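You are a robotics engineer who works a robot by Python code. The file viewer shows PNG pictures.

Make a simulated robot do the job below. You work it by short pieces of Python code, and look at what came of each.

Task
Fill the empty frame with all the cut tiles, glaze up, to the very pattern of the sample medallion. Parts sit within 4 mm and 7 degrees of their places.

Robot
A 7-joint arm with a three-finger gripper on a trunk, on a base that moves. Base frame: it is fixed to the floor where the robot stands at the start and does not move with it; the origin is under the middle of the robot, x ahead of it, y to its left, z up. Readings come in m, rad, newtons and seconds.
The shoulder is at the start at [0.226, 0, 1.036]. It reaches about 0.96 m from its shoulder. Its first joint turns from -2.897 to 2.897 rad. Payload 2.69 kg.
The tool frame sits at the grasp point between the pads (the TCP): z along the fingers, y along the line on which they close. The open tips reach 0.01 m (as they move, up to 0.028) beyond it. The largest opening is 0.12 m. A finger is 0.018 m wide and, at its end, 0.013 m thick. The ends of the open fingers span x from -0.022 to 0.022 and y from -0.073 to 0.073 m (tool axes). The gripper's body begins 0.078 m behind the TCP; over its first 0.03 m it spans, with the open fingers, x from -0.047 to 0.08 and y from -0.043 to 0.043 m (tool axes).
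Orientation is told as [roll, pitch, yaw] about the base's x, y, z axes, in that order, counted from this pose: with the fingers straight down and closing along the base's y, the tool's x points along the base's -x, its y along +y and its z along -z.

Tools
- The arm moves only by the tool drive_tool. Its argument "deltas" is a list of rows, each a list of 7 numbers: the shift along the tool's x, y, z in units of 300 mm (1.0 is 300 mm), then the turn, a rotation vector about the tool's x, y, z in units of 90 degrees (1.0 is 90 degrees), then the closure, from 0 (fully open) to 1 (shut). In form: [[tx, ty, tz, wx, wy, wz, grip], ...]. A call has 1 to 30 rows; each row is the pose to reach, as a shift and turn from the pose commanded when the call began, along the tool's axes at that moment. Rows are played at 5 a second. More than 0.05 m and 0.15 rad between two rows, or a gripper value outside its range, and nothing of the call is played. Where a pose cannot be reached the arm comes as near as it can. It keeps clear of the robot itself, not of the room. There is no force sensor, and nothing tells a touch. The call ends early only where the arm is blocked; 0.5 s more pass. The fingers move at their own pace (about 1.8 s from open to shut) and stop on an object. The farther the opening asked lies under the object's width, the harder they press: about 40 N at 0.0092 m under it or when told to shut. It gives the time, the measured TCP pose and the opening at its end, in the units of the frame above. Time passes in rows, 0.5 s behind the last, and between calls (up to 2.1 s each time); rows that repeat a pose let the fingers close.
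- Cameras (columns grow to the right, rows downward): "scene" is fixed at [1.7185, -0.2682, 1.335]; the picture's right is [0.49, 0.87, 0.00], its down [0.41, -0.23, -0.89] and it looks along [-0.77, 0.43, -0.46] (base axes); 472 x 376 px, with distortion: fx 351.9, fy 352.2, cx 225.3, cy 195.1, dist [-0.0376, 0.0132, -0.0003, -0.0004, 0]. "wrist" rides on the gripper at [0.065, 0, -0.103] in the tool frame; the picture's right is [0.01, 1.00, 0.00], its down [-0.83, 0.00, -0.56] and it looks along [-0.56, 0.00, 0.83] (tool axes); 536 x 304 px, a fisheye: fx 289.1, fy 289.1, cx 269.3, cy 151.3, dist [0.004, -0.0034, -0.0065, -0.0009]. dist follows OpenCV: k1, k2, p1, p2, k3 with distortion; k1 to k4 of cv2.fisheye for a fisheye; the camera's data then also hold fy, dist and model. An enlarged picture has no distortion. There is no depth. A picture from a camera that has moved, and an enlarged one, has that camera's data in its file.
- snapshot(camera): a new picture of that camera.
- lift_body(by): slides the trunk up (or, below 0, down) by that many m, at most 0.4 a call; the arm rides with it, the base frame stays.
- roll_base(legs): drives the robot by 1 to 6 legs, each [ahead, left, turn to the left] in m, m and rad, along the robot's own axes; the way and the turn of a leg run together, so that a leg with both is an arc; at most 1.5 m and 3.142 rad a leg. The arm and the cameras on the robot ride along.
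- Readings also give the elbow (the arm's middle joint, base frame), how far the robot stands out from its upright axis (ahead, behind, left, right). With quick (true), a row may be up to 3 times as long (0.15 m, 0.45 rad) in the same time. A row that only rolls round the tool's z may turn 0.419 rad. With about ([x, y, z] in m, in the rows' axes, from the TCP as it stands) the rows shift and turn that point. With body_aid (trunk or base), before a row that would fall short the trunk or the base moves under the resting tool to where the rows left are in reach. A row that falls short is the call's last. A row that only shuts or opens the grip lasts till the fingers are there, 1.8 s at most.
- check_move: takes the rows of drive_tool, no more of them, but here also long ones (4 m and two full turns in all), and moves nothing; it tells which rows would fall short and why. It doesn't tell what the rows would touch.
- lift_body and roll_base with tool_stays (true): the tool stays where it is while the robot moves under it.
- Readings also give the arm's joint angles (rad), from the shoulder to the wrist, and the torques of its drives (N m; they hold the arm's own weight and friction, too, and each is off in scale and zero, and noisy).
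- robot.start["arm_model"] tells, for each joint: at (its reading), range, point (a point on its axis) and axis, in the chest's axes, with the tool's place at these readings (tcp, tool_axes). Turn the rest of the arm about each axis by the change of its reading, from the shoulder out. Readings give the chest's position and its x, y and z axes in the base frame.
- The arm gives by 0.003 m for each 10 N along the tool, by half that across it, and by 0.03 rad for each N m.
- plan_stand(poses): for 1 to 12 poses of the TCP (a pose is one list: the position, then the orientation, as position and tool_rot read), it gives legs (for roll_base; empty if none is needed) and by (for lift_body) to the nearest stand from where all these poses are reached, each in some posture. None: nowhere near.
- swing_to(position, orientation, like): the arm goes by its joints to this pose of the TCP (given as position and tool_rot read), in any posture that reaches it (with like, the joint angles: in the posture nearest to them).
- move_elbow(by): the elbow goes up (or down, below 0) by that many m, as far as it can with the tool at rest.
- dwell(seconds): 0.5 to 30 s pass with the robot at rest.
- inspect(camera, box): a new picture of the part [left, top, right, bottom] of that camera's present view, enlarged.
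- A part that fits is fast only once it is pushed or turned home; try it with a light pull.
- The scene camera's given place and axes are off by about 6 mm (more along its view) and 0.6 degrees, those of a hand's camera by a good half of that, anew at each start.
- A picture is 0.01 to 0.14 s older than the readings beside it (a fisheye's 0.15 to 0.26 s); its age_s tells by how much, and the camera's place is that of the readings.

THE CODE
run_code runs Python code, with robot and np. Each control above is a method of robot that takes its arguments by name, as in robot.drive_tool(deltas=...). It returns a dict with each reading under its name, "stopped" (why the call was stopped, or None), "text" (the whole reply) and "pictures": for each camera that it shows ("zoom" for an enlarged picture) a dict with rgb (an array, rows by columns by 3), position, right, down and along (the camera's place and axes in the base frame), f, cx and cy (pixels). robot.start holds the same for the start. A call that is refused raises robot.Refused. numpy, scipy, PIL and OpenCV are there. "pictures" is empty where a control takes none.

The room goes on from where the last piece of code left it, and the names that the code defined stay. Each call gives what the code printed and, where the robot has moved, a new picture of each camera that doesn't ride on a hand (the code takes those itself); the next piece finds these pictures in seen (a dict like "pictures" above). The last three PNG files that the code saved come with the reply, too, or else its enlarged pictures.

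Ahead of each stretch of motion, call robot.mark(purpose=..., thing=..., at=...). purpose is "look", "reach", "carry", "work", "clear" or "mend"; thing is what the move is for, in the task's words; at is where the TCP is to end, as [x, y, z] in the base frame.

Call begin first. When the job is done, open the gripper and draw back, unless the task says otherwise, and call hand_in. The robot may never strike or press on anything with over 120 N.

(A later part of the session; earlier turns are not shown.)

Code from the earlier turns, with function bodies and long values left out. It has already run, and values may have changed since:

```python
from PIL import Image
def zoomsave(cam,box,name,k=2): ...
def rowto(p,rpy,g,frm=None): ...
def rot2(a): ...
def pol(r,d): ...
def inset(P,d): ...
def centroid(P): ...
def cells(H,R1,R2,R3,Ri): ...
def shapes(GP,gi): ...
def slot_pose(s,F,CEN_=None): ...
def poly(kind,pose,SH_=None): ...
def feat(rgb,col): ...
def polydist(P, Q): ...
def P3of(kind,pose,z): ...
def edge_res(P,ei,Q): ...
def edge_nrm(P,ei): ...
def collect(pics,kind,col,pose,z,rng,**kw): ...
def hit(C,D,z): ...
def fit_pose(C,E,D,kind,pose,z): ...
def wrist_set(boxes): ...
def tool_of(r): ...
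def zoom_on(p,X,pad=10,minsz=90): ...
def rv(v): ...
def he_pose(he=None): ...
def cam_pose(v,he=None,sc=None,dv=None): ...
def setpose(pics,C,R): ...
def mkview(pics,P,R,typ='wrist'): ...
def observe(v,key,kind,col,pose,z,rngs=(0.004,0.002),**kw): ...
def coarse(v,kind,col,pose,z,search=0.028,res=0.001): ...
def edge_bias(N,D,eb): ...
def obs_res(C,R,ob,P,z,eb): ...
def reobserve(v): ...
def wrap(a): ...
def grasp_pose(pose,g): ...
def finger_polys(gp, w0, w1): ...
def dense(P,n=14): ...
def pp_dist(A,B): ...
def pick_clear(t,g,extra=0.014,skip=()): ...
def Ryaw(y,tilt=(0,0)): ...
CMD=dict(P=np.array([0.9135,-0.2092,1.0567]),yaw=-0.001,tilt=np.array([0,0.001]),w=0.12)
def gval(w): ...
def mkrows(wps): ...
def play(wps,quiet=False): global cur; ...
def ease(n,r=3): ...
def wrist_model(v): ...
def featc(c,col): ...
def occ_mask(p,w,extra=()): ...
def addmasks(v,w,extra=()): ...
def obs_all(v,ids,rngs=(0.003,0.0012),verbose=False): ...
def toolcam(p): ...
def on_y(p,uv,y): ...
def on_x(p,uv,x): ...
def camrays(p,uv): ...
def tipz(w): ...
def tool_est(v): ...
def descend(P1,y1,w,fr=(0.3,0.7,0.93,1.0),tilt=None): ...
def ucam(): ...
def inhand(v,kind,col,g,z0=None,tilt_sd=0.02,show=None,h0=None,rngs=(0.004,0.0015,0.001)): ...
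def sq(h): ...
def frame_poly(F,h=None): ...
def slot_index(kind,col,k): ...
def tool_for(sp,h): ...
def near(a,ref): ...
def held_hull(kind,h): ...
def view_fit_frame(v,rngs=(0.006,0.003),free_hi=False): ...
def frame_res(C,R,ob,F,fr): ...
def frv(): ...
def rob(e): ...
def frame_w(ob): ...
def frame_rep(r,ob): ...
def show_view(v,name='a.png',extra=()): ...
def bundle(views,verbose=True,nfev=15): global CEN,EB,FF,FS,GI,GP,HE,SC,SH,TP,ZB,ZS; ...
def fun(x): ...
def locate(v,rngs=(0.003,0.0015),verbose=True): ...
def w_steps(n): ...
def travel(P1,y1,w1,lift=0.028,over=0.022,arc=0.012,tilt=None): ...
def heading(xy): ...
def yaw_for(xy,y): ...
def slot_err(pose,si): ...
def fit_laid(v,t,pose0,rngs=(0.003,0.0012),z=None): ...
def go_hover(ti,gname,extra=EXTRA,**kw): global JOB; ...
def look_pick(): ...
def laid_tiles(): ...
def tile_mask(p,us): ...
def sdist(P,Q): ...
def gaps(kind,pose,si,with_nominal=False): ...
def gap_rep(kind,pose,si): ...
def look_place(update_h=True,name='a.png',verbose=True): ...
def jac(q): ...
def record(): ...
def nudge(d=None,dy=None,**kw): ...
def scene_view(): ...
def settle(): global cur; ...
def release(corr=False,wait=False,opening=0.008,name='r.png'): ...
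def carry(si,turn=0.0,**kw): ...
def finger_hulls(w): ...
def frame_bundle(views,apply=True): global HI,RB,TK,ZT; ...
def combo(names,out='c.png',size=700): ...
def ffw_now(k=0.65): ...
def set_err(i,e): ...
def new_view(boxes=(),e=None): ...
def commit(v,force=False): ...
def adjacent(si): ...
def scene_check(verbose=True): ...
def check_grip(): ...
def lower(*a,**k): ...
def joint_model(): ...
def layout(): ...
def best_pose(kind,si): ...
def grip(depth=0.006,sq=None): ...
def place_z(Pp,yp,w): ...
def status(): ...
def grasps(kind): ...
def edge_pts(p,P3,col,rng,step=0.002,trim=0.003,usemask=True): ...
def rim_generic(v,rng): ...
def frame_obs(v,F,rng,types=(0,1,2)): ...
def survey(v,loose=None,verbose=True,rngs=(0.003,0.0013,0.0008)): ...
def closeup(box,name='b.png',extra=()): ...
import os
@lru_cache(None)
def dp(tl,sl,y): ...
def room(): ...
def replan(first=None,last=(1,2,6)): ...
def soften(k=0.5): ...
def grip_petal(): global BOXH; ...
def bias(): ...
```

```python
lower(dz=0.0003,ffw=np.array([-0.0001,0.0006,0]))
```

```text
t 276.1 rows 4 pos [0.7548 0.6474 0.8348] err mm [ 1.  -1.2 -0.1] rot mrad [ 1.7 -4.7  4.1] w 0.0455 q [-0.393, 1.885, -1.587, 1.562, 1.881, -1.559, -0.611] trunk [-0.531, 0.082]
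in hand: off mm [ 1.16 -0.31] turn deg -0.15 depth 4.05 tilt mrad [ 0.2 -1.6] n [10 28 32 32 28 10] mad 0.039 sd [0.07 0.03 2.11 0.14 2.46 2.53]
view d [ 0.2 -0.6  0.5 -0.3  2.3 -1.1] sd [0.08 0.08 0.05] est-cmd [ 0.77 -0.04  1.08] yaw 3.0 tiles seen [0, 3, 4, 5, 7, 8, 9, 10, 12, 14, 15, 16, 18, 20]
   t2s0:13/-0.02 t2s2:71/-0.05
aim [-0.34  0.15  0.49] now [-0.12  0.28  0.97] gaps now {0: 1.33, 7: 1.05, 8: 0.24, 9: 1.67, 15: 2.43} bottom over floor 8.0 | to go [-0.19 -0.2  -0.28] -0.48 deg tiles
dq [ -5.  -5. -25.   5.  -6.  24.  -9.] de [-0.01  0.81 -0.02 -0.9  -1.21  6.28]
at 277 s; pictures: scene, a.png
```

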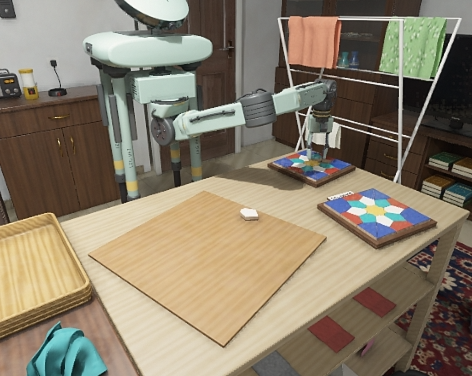

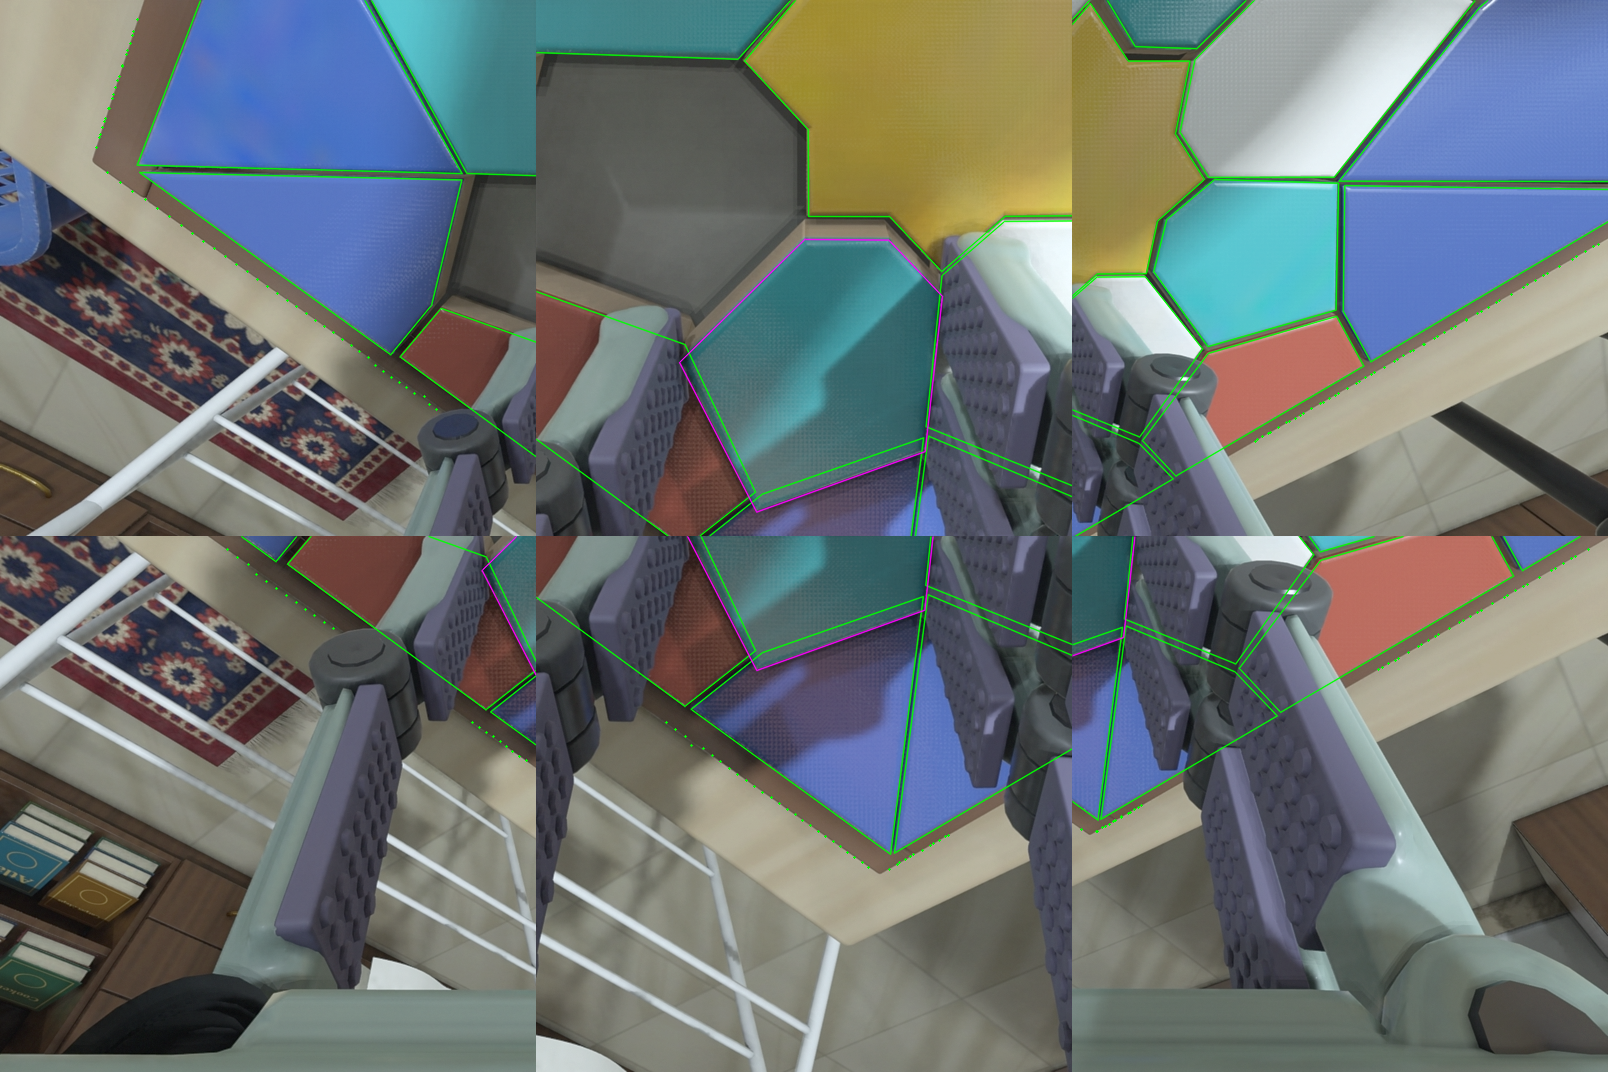

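```python
os.remove('a.png'); release(wait=True); status(); room()
```

```text
t 277.2 rows 1 pos [0.7545 0.6476 0.8353] err mm [ 0.7 -1.   0.4] rot mrad [ 1.7 -4.7  4.1] w 0.0535 q [-0.394, 1.885, -1.585, 1.562, 1.881, -1.559, -0.611] trunk [-0.531, 0.082]
view d [ 0.2 -0.7  0.5 -0.   1.8 -1.1] sd [0.08 0.08 0.05] est-cmd [ 0.73 -0.08  1.15] yaw 3.1 tiles seen [0, 2, 3, 4, 5, 7, 8, 9, 10, 12, 14, 15, 16, 18, 20]
   t2s0:13/-0.03 t2s2:75/-0.06
   tile 2 err [ 0.31 -0.22  1.97] moved [ 0.52 -0.42] n 128 med 0.03 mad 0.09 sd [0.1 0.1]
LAID 2 err [ 0.31 -0.22  1.97] shift at release [ 0.52 -0.42  1.  ] gaps {0: 0.56, 7: 0.69, 8: 0.38, 9: 1.76, 15: 3.01}
laid {10: [0.18, 1.15, -0.11], 18: [1.15, -0.67, 0.97], 6: [0.31, -0.22, 1.97], 12: [1.96, 0.2, 1.13], 13: [-0.14, -0.84, -0.05], 20: [1.77, -0.12, 1.0], 19: [0.98, -1.12, -0.25], 8: [-1.0, -0.03, -0.45], 11: [0.83, -1.39, -0.44], 14: [0.04, -1.6, 0.32], 15: [-0.67, -0.53, 0.15], 5: [1.01, 0.18, -0.29], 7: [1.11, -0.53, 1.19], 4: [0.07, 0.63, -0.22], 16: [1.85, -0.7, -0.1], 9: [-1.15, -0.38, 0.21], 17: [0.65, -0.69, -0.52], 1: [-0.15, 0.82, -0.56], 3: [1.23, 0.38, -0.12], 0: [0.82, 0.37, 1.29]}
tightest [(0.11, (19, 'rim')), (0.12, (3, 'rim')), (0.2, (18, 'rim')), (0.23, (10, 'rim')), (0.26, (16, 17)), (0.27, (3, 'rim')), (0.28, (0, 1)), (0.28, (5, 'rim')), (0.33, (6, 8)), (0.34, (5, 17))]
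2 white aim [ 0.39  0.9  -0.08] {0: 1.21, 1: 0.75, 10: 1.06, 8: 0.77, 6: 0.69}
at 278 s; pictures: scene, r.png
```

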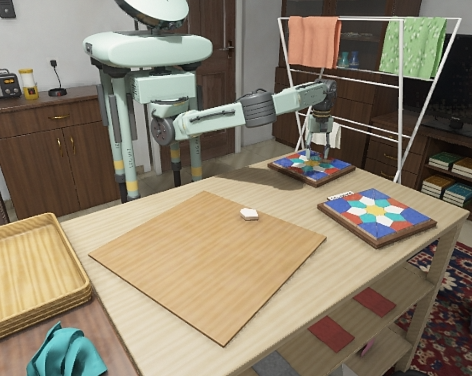

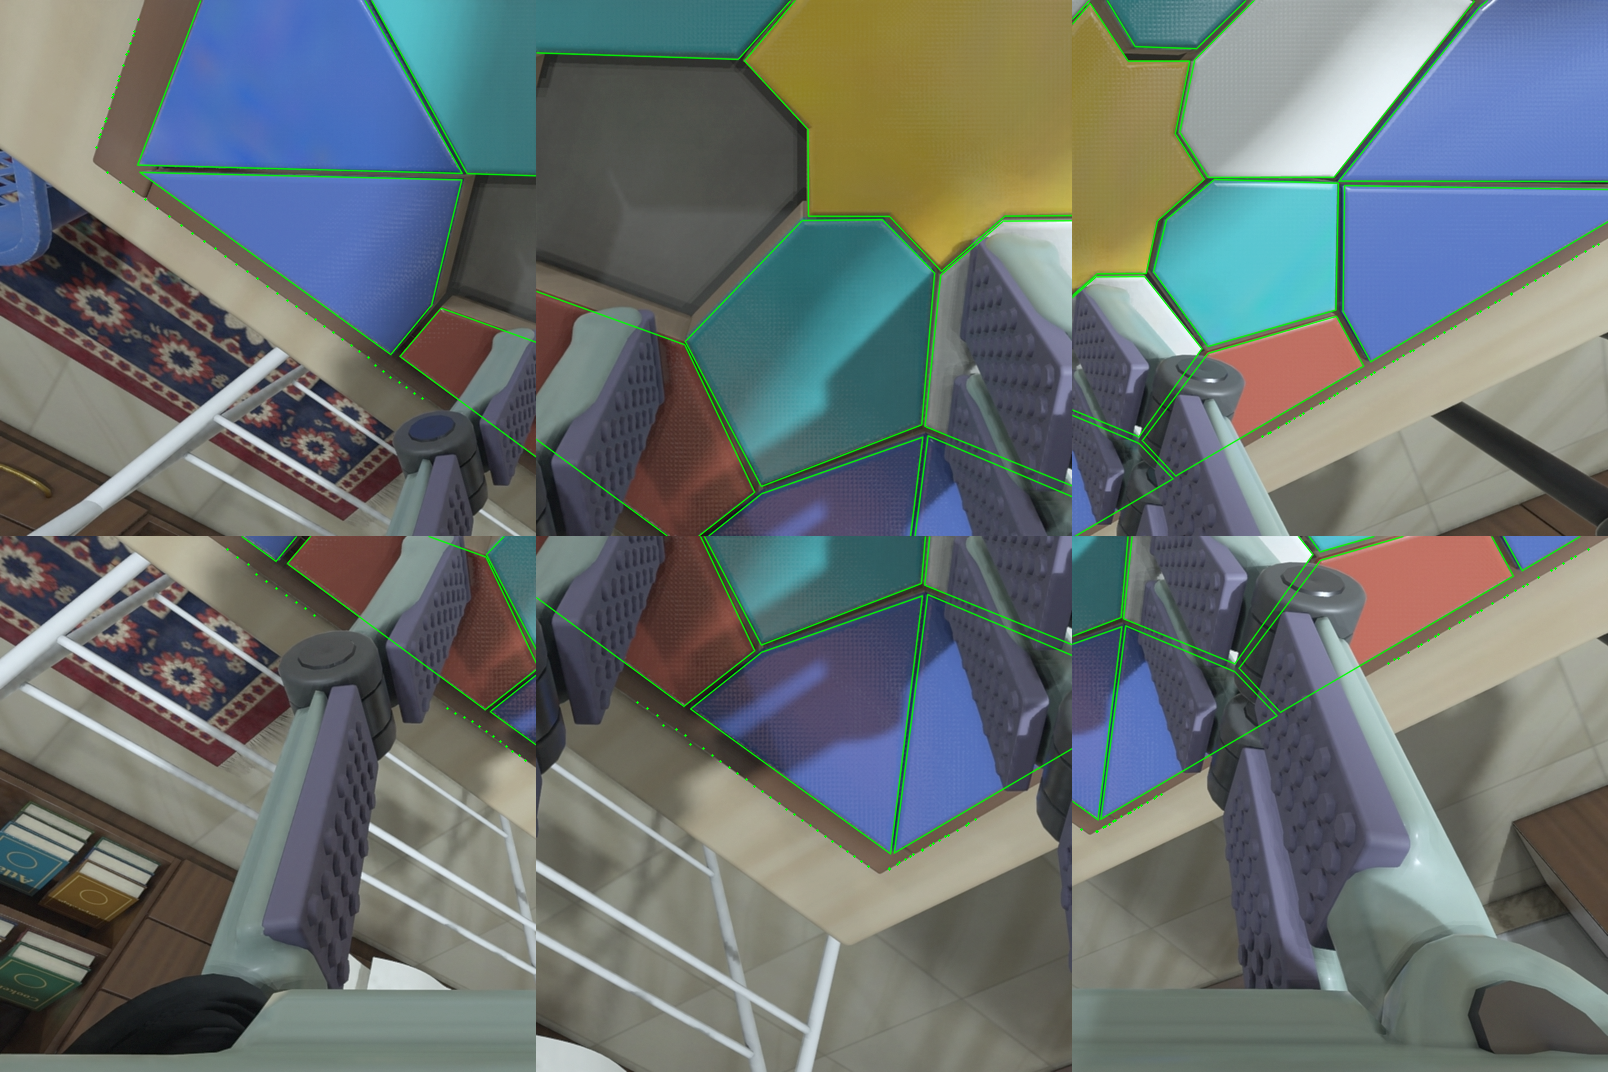

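```python
os.remove('r.png'); go_hover(13,'r1')
```

```text
tile 13 white clear (1, None) yaw 146 -> 45 q7 0.39
t 281.8 rows 19 pos [0.975  0.1988 0.8523] err mm [ 2.6 -1.7  0.8] rot mrad [ 2.1  0.7 -0.3] w 0.0577 q [0.906, 1.861, -1.391, 2.009, 1.911, -1.602, 0.34] trunk [-0.531, 0.082]
seen [13] view d [ 0.1  0.8  0.3  0.1 -0.1  0. ] est-cmd [ 2.7 -0.9  1.1] tile d [-0.  -0.3 -3. ] n [ 4 13 20 25 13  4] mad 0.021 | to go [ -2.7   0.6 -27.1] -0.15 deg
at 282 s; pictures: scene, p.png
```

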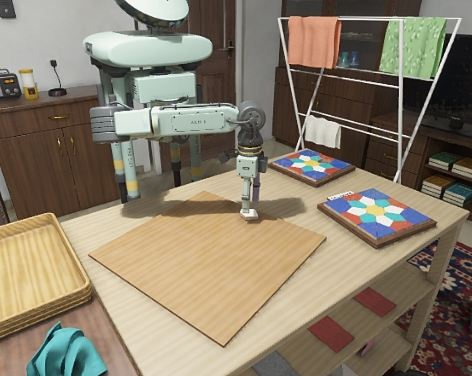

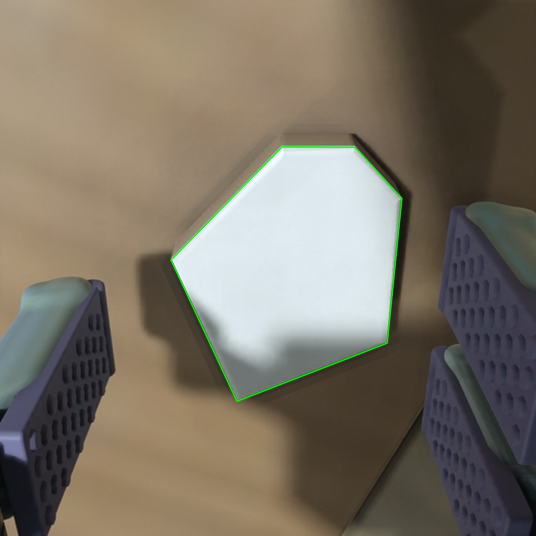

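```python
grip_petal()
```

```text
t 283.9 rows 5 pos [0.9725 0.2    0.8258] err mm [ 1.5 -0.2  0.7] rot mrad [ 1.4 -1.4  4.3] w 0.0457 q [0.906, 1.824, -1.436, 2.042, 1.859, -1.573, 0.36] trunk [-0.531, 0.082]
width expected 0.0454
in hand: off mm [ 0.24 -0.28] turn deg 0.07 depth 5.38 tilt mrad [ 1.5 -2. ] n [10 28 32 32 28 10] mad 0.036 sd [0.07 0.03 2.15 0.14 2.49 2.61]
depth by kinematics 4.14
at 284 s; pictures: scene, h.png
```

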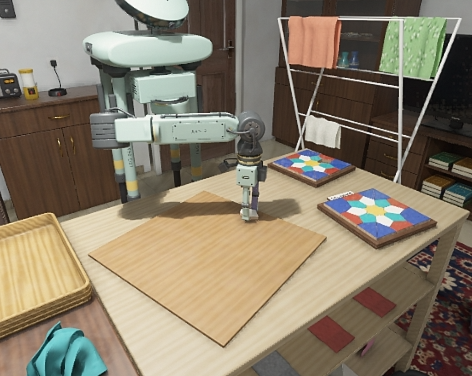

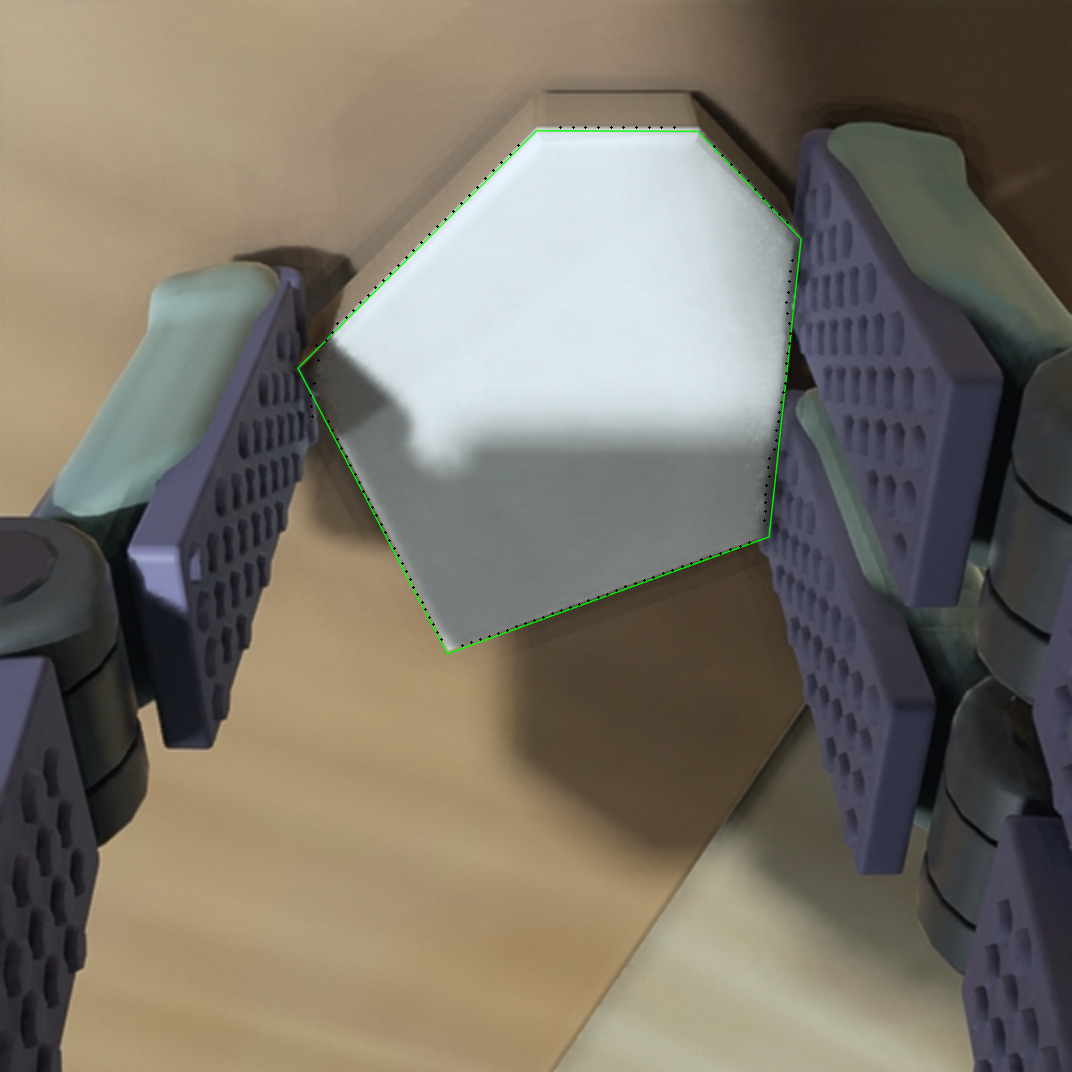

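```python
check_grip(); OFF=np.array([0.0002,0.0008,0.0005]); carry(2); print(bias()*1e3)
```

```text
slot 2 ('petal', 'white') aim [ 0.39  0.9  -0.08] {0: 1.23, 1: 0.76, 4: 1.44, 6: 0.73, 8: 0.77, 10: 1.06} yaw 45 -> 100 q7 0.13 (np.float64(0.8356965051021609), 'tiles')
t 287.7 rows 17 pos [0.7944 0.653  0.8453] err mm [-0.4 -1.5 -0.7] rot mrad [0.9 6.3 2.3] w 0.0457 q [-0.382, 1.834, -1.536, 1.456, 1.834, -1.634, 0.099] trunk [-0.531, 0.082]
in hand: off mm [ 0.16 -0.24] turn deg -0.00 depth 5.54 tilt mrad [-0.5 -2.4] n [10 28 32 32 28 10] mad 0.018 sd [0.06 0.03 2.03 0.12 2.47 2.53]
view d [ 0.  -1.3 -0.6  1.7 -0.5  0.4] sd [0.08 0.07 0.05] est-cmd [-0.01 -0.93 -0.38] yaw 0.8 tiles seen [0, 2, 3, 4, 7, 8, 10, 12, 14, 16, 17, 18, 19, 20]
   t2s0:71/-0.03 t2s1:44/-0.05 t2s2:71/-0.03
   tile 2 err [-0.24 -0.6   2.  ] moved [-0.48 -0.47] n 27 med 0.06 mad 0.13 sd [0.11 0.08]
aim [ 0.33  0.87 -0.16] now [-0.26 -0.77 -0.08] gaps now {0: -0.33, 1: 0.15, 4: 2.57, 6: 0.34, 8: 2.04, 10: 2.29} bottom over floor 19.2 | to go [ 0.28  1.71 -9.94] -0.09 deg tiles
[-0.1079  0.5902  0.    ]
at 288 s; pictures: scene, a.png
```

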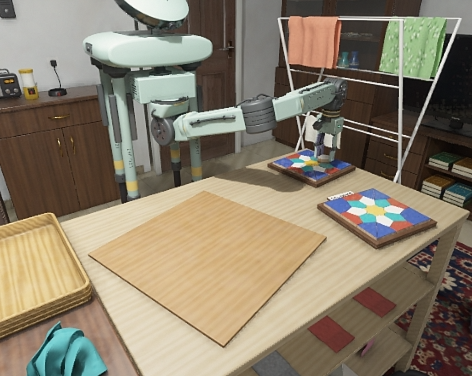

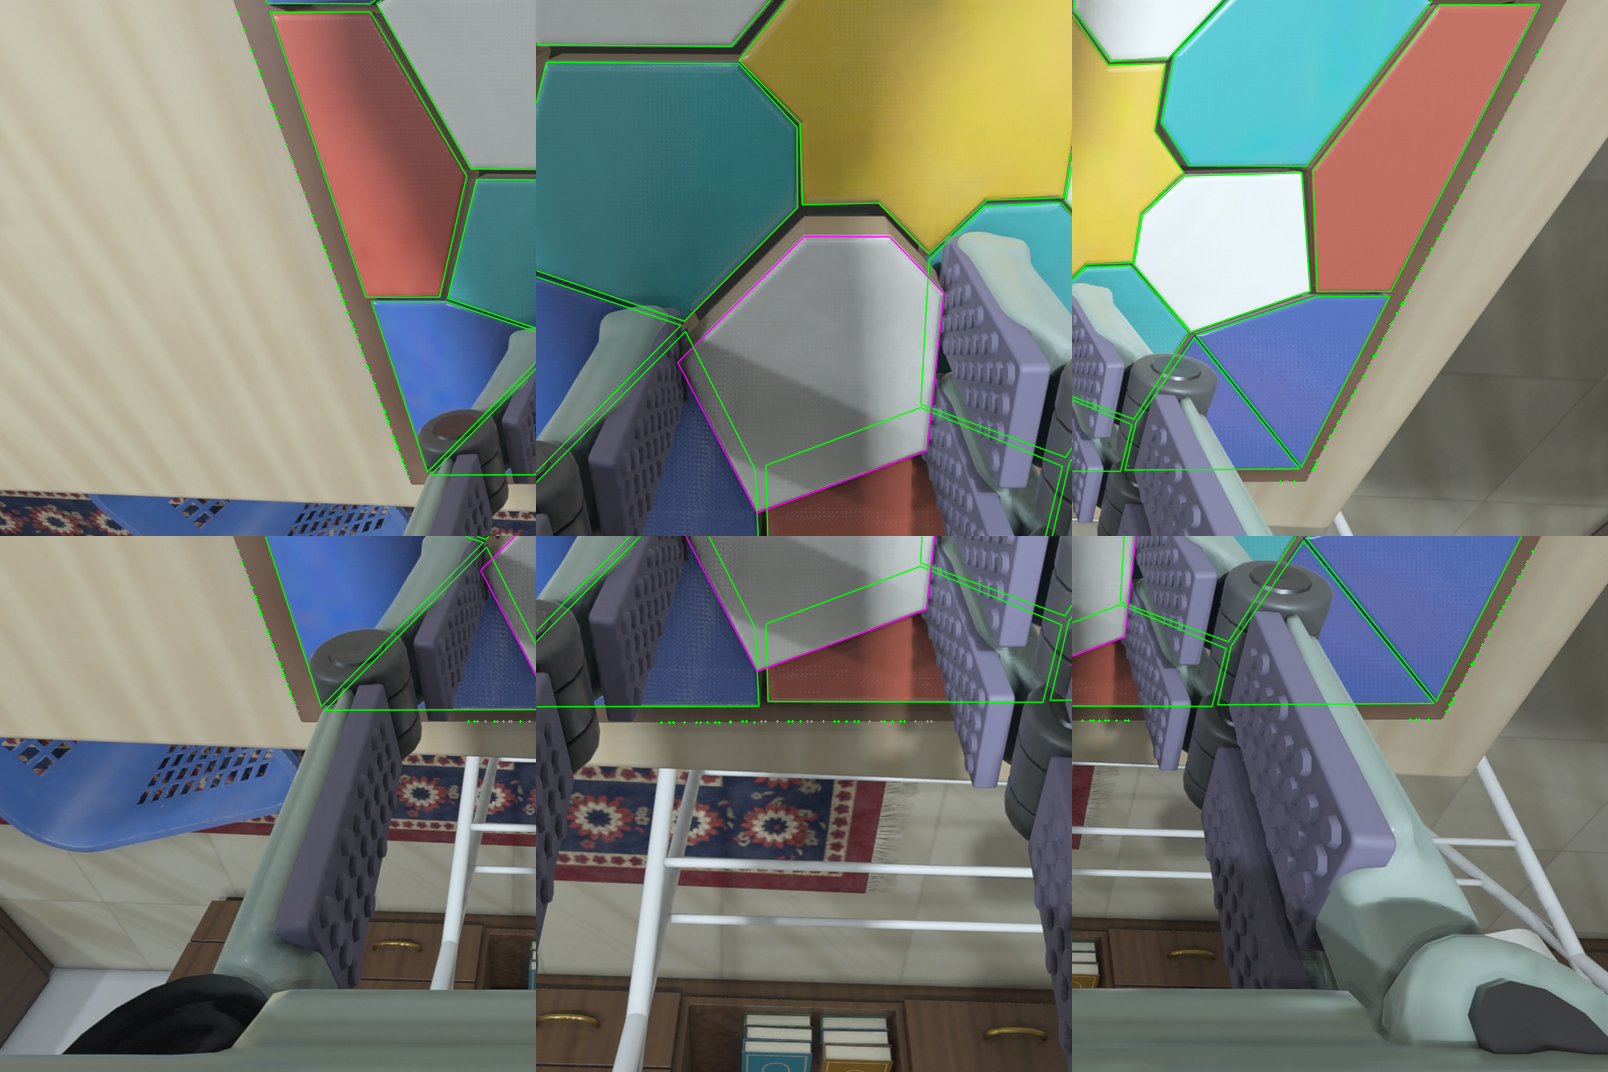

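```python
lower(dz=0.0,ffw=np.array([0.0002,0.0008,0]))
```

```text
t 289.1 rows 4 pos [0.7947 0.6549 0.8362] err mm [-0.2 -0.5  0.1] rot mrad [0.9 6.3 3.8] w 0.0457 q [-0.386, 1.822, -1.543, 1.456, 1.822, -1.625, 0.098] trunk [-0.531, 0.082]
in hand: off mm [ 0.17 -0.25] turn deg 0.03 depth 5.52 tilt mrad [-1.  -2.5] n [10 28 32 32 28 10] mad 0.027 sd [0.06 0.03 2.01 0.12 2.5  2.51]
view d [ 0.7 -0.8  0.6  1.9 -1.1  0.2] sd [0.08 0.08 0.05] est-cmd [0.81 0.09 1.  ] yaw 2.1 tiles seen [0, 2, 3, 4, 7, 8, 10, 12, 14, 16, 17, 18, 19, 20]
   t2s0:71/-0.02 t2s1:46/-0.03 t2s2:70/-0.01
   tile 2 err [-0.04 -0.64  2.99] moved [-0.03 -0.24] n 28 med -0.02 mad 0.08 sd [0.11 0.08]
aim [ 0.42  0.89 -0.12] now [ 0.99  0.96 -0.09] gaps now {0: 1.36, 1: 0.56, 4: 0.89, 6: 1.5, 8: 1.02, 10: 0.65} bottom over floor 10.7 | to go [-0.54 -0.17 -1.38] -0.03 deg tiles
dq [ -4. -14.  -7.   0. -12.   9.   0.] de [ 0.82  1.02  1.38  0.16 -0.61  1.31]
at 290 s; pictures: scene, a.png
```

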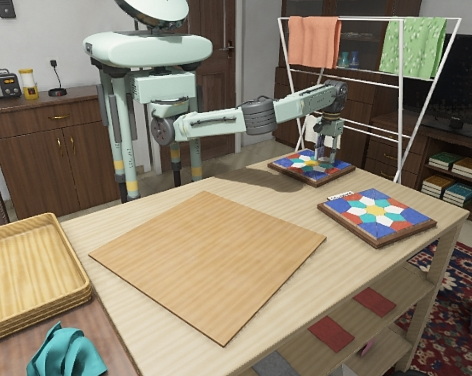

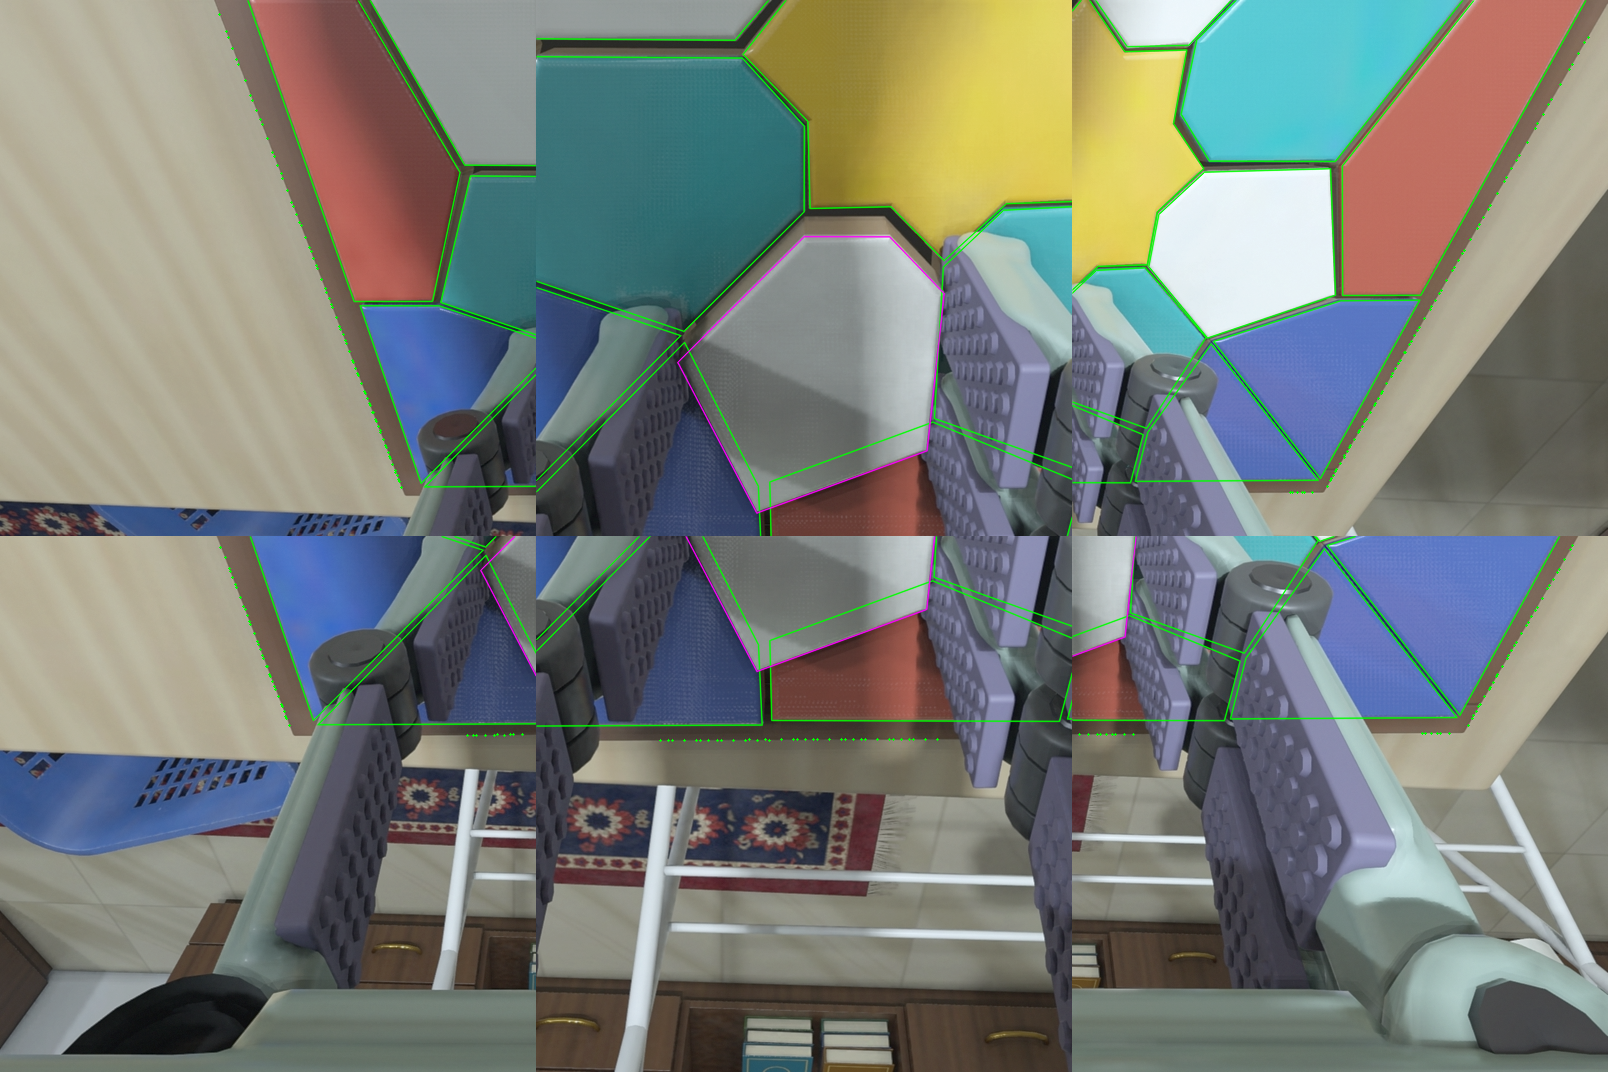

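```python
os.remove('a.png'); release(wait=True); status()
```

```text
t 290.2 rows 1 pos [0.7946 0.6548 0.8362] err mm [-0.3 -0.6  0.1] rot mrad [-6.5 -3.2  1.8] w 0.0530 q [-0.389, 1.824, -1.546, 1.454, 1.819, -1.628, 0.101] trunk [-0.531, 0.082]
view d [ 0.7 -0.6  0.6  2.6  0.1  0.3] sd [0.08 0.08 0.05] est-cmd [0.71 0.2  1.06] yaw 2.2 tiles seen [0, 2, 3, 4, 7, 8, 10, 12, 13, 14, 16, 17, 18, 19, 20]
   t2s0:65/-0.02 t2s1:52/-0.03 t2s2:70/-0.02
   tile 13 err [ 0.66  1.37 -0.56] moved [-0.4   0.35] n 127 med 0.06 mad 0.08 sd [0.09 0.1 ]
LAID 13 err [ 0.66  1.37 -0.56] shift at release [-0.4   0.35 -0.47] gaps {0: 1.76, 1: 1.24, 4: 1.29, 6: 0.94, 8: 0.55, 10: 0.53}
laid {10: [0.21, 1.2, -0.24], 18: [1.15, -0.67, 0.97], 6: [0.17, -0.54, 2.34], 12: [2.01, 0.29, 1.16], 13: [-0.13, -0.82, -0.05], 20: [1.77, -0.12, 1.0], 19: [0.98, -1.12, -0.25], 8: [-0.8, 0.07, -0.23], 11: [0.83, -1.32, -0.41], 14: [0.04, -1.6, 0.32], 15: [-0.7, -0.47, 0.26], 5: [1.01, 0.18, -0.29], 7: [1.05, -0.61, 1.19], 2: [0.66, 1.37, -0.56], 4: [0.13, 0.51, -0.36], 16: [1.85, -0.7, -0.1], 9: [-1.15, -0.36, 0.16], 17: [0.59, -0.35, -0.64], 1: [0.07, 0.75, -0.54], 3: [1.21, 0.39, -0.11], 0: [0.82, 0.32, 1.23]}
tightest [(0.11, (19, 'rim')), (0.12, (10, 'rim')), (0.16, (3, 'rim')), (0.2, (18, 'rim')), (0.28, (3, 'rim')), (0.28, (5, 'rim')), (0.35, (6, 7)), (0.41, (0, 6)), (0.42, (10, 'rim')), (0.42, (19, 'rim'))]
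at 291 s; pictures: scene, r.png
```

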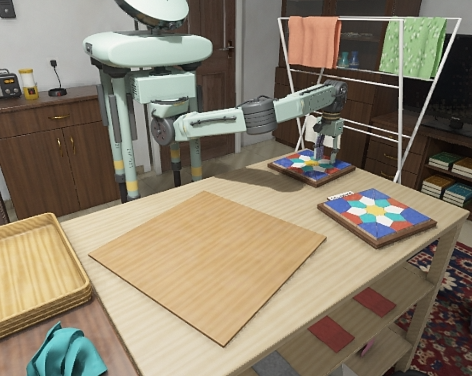

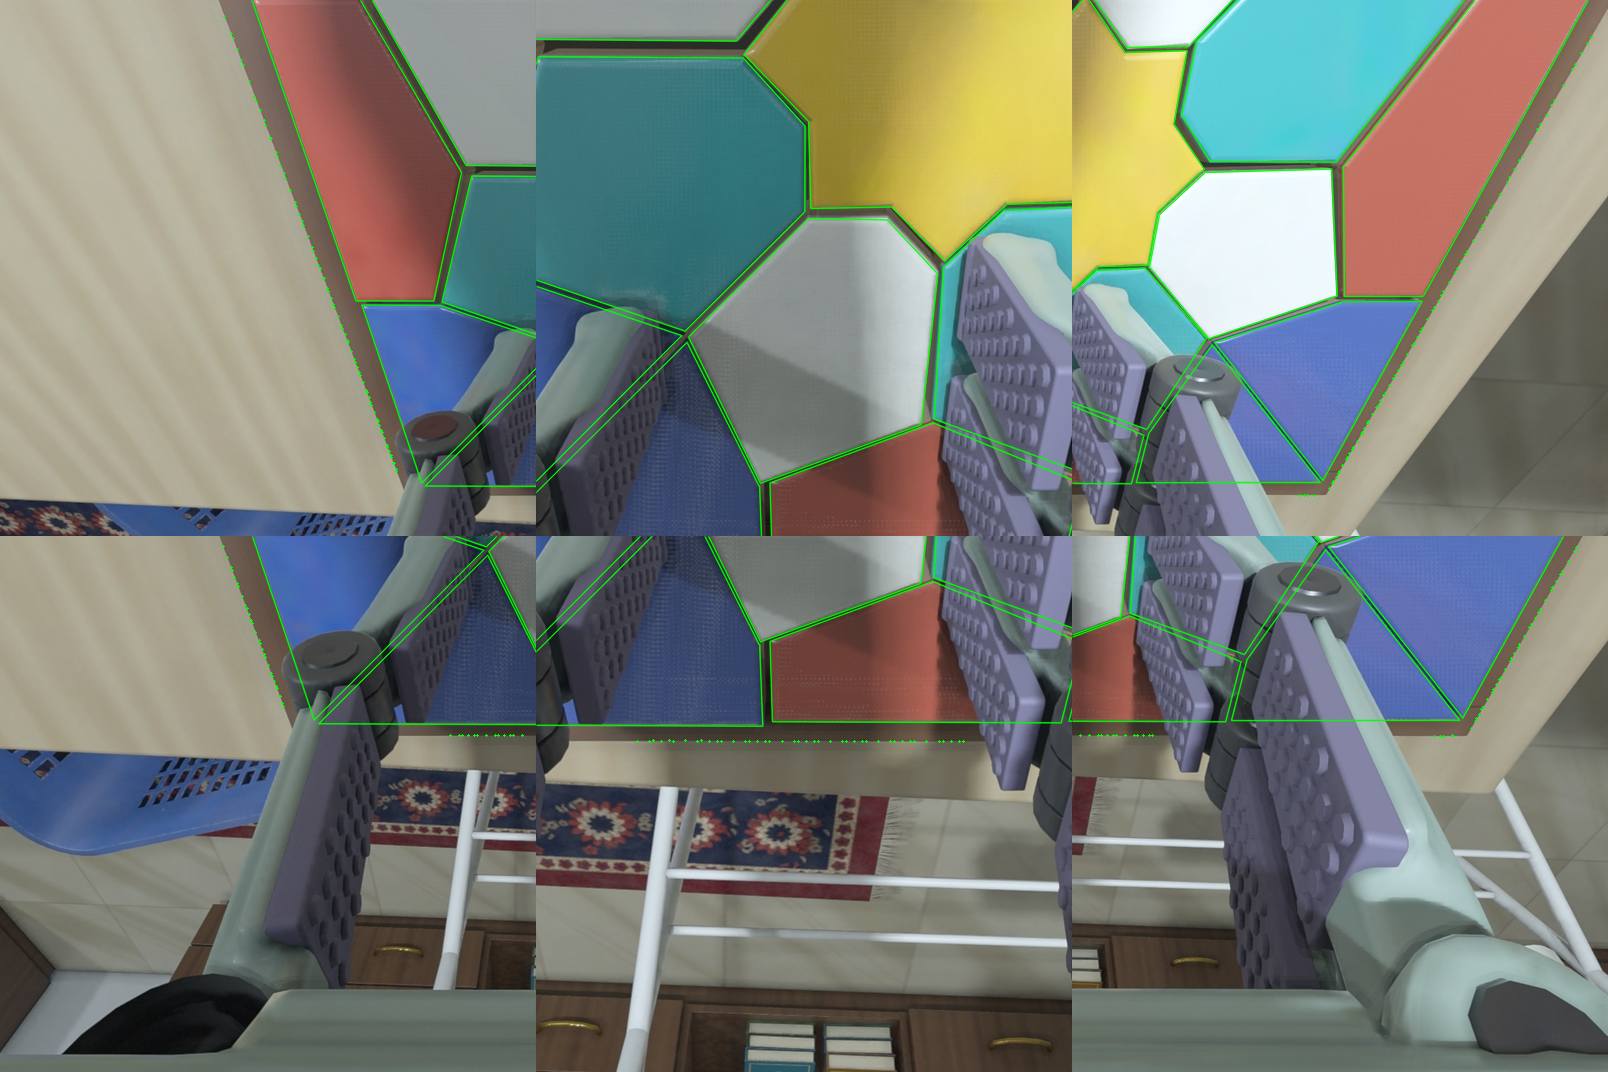

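```python
os.remove('r.png')
P1=np.array([0.805,0.465,1.0]); wps=travel(P1,CMD['yaw'],0.12,lift=0.028,over=0.0,arc=0.015)
rows=mkrows(wps); print([round(r[6],3) for r in rows]); print(np.round([w[0] for w in wps],3))
txt=robot.check_move(deltas=rows)['text']; print(txt[:200]); assert 'every row' in txt and all(0<=r[6]<=1 for r in rows)
robot.mark(purpose='clear',thing='the filled frame',at=[float(v) for v in P1])
play(wps)
r=robot.snapshot(camera='wrist'); Image.fromarray(r['pictures']['wrist']['rgb']).resize((1072,608),Image.LANCZOS).save('w.png')
```

```text
[0.555, 0.555, 0.495, 0.359, 0.159, 0.0, 0.0, 0.0, 0.0, 0.0, 0.0, 0.0]
[[0.795 0.655 0.843]
 [0.795 0.655 0.858]
 [0.795 0.645 0.874]
 [0.797 0.622 0.896]
 [0.799 0.587 0.926]
 [0.8   0.553 0.952]
 [0.802 0.519 0.973]
 [0.804 0.491 0.987]
 [0.805 0.474 0.996]
 [0.805 0.467 0.999]
 [0.805 0.465 1.   ]
 [0.805 0.465 1.   ]]
every row is in reach
t 293.2 rows 12 pos [0.8049 0.4654 0.9999] err mm [-0.1  0.4 -0.1] rot mrad [ 0.9 -4.9  5.8] w 0.1198 q [0.119, 1.998, -1.129, 1.817, 2.108, -1.85, 0.117] trunk [-0.531, 0.082]
at 293 s; pictures: scene, w.png
```

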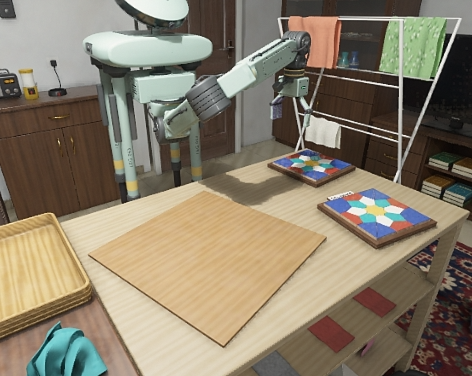

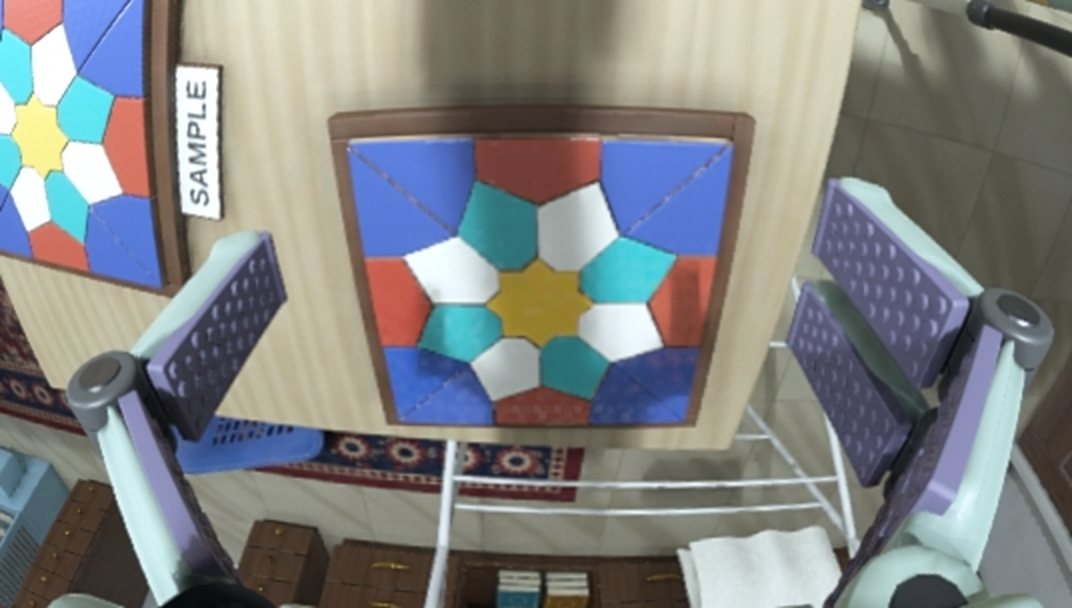

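```python
os.remove('w.png')
vs=scene_check()
z1=zoomsave('scene',[262,135,362,200],'s1.png',2)
z2=zoomsave('scene',[312,175,442,260],'s2.png',2)
z3=zoomsave('wrist',[160,40,385,235],'w1.png',2)
print(max(np.hypot(*slot_err(u['laid'],u['slot'])[:2]) for u in laid_tiles()),max(abs(slot_err(u['laid'],u['slot'])[2]) for u in laid_tiles()),len(laid_tiles()))
```

```text
scene 0 [-0.36  0.92 -0.07] map [ 0.21  1.2  -0.24] 120 med 0.01
scene 1 [ 1.59 -0.9   0.77] map [ 1.15 -0.67  0.97] 208 med 0.06
scene 2 [ 0.21 -0.98  1.47] map [ 0.17 -0.54  2.34] 180 med 0.16
scene 3 [2.08 0.24 1.39] map [2.01 0.29 1.16] 180 med -0.00
scene 4 [ 0.3  -0.96 -1.09] map [-0.13 -0.82 -0.05] 205 med 0.03
scene 5 [ 3.07 -0.65  0.89] map [ 1.77 -0.12  1.  ] 91 med 0.04
scene 6 [ 0.87 -1.42 -0.02] map [ 0.98 -1.12 -0.25] 215 med -0.00
scene 7 [-0.66  0.14  1.03] map [-0.8   0.07 -0.23] 186 med 0.12
scene 8 [ 0.91 -1.14  0.14] map [ 0.83 -1.32 -0.41] 177 med -0.10
scene 9 [ 0.74 -1.54  0.24] map [ 0.04 -1.6   0.32] 70 med 0.00
scene 10 [ 0.25 -0.38  0.54] map [-0.7  -0.47  0.26] 123 med -0.02
scene 11 [ 1.01  0.39 -0.07] map [ 1.01  0.18 -0.29] 227 med -0.05
scene 12 [ 1.09 -0.76  1.13] map [ 1.05 -0.61  1.19] 180 med -0.04
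scene 13 [ 0.3   1.14 -0.14] map [ 0.66  1.37 -0.56] 180 med -0.07
scene 14 [-0.41  0.18 -0.02] map [ 0.13  0.51 -0.36] 85 med 0.00
scene 15 [ 1.61 -0.15 -0.5 ] map [ 1.85 -0.7  -0.1 ] 174 med -0.02
scene 16 [-0.67 -0.99  0.85] map [-1.15 -0.36  0.16] 65 med 0.02
scene 17 [ 0.17 -0.31 -0.77] map [ 0.59 -0.35 -0.64] 180 med -0.09
scene 18 [-0.21  0.1   0.02] map [ 0.07  0.75 -0.54] 179 med 0.10
scene 19 [ 0.97 -0.06 -0.23] map [ 1.21  0.39 -0.11] 166 med 0.22
scene 20 [0.46 0.35 1.17] map [0.82 0.32 1.23] 158 med -0.05
2.026426669667673 2.3418681991574175 21
at 293 s; pictures: s1.png, s2.png, w1.png
```

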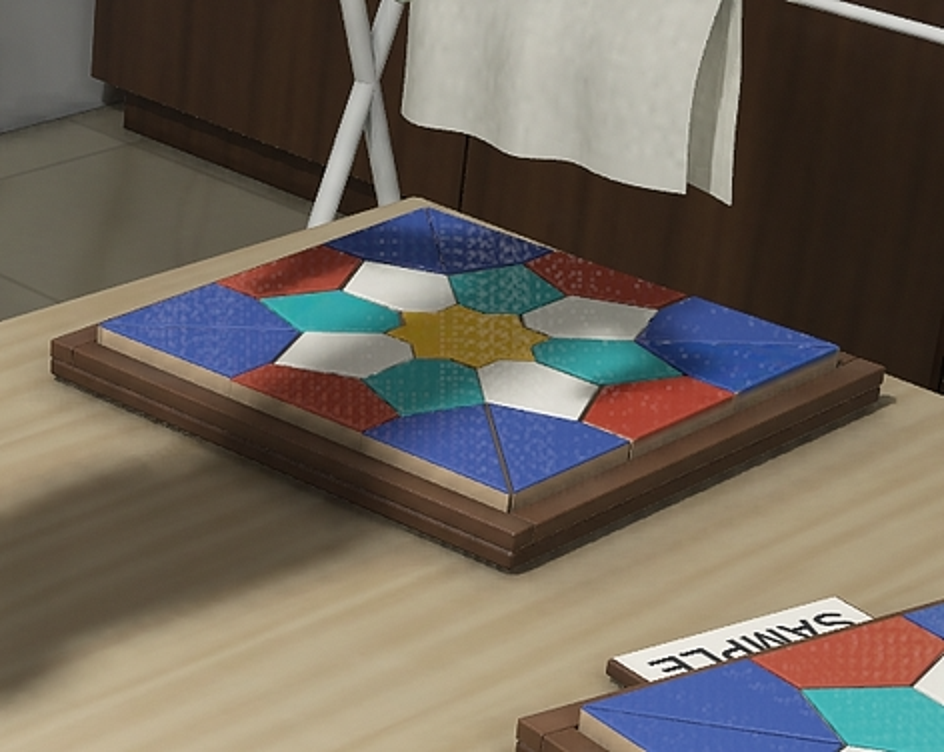

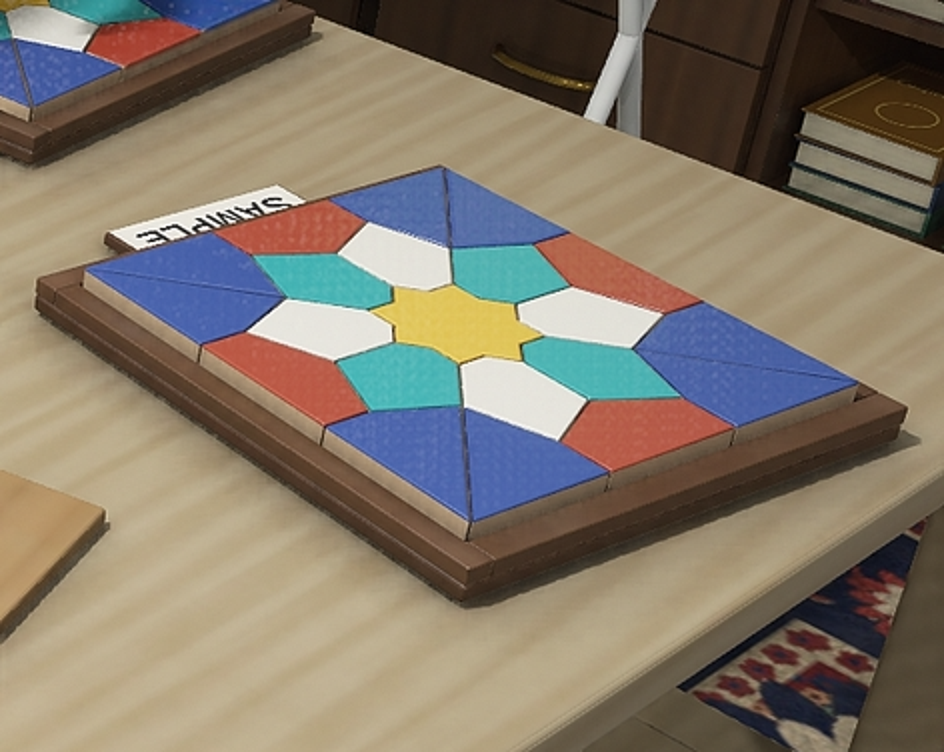

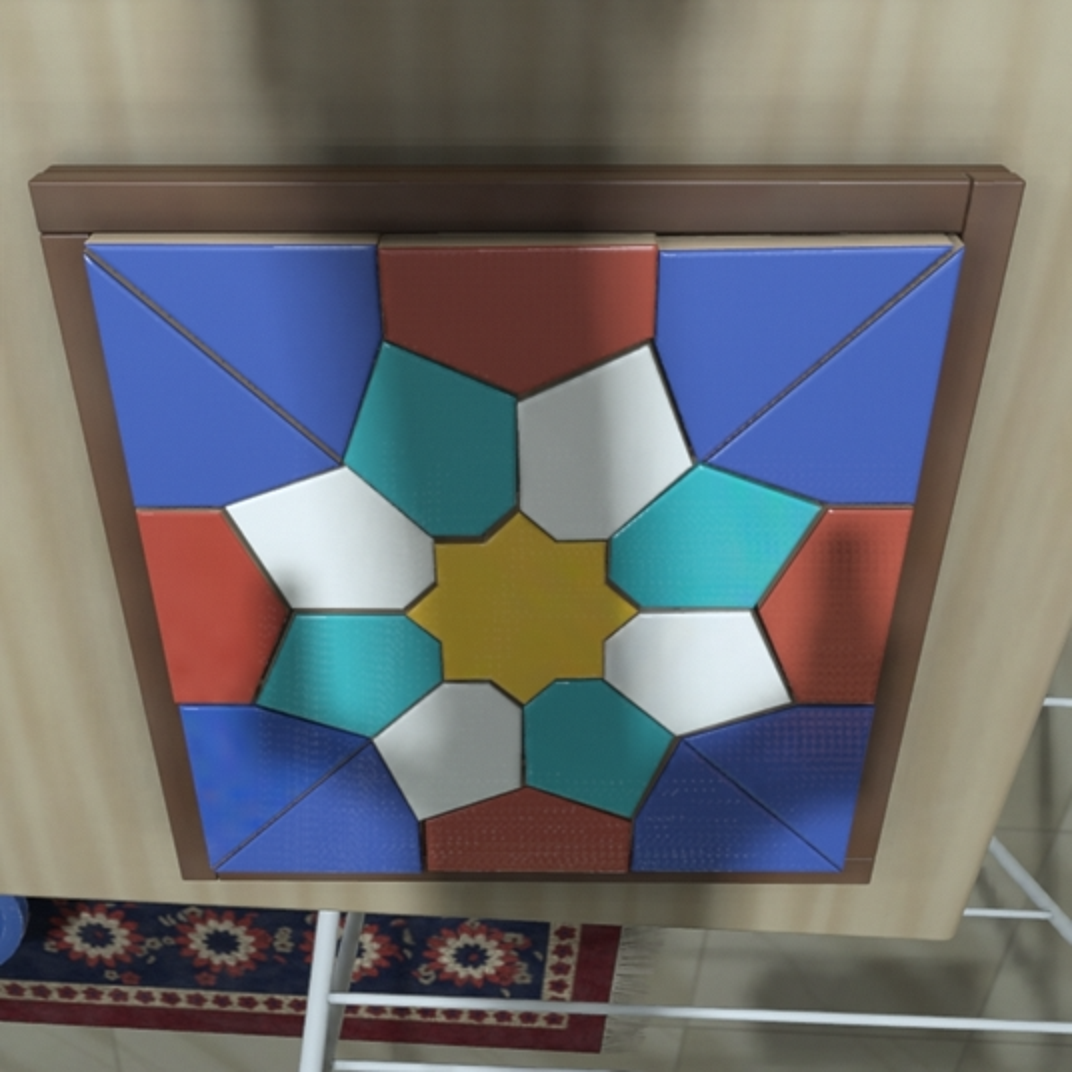

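Request:
hand_in()

```text
Handed in.
```

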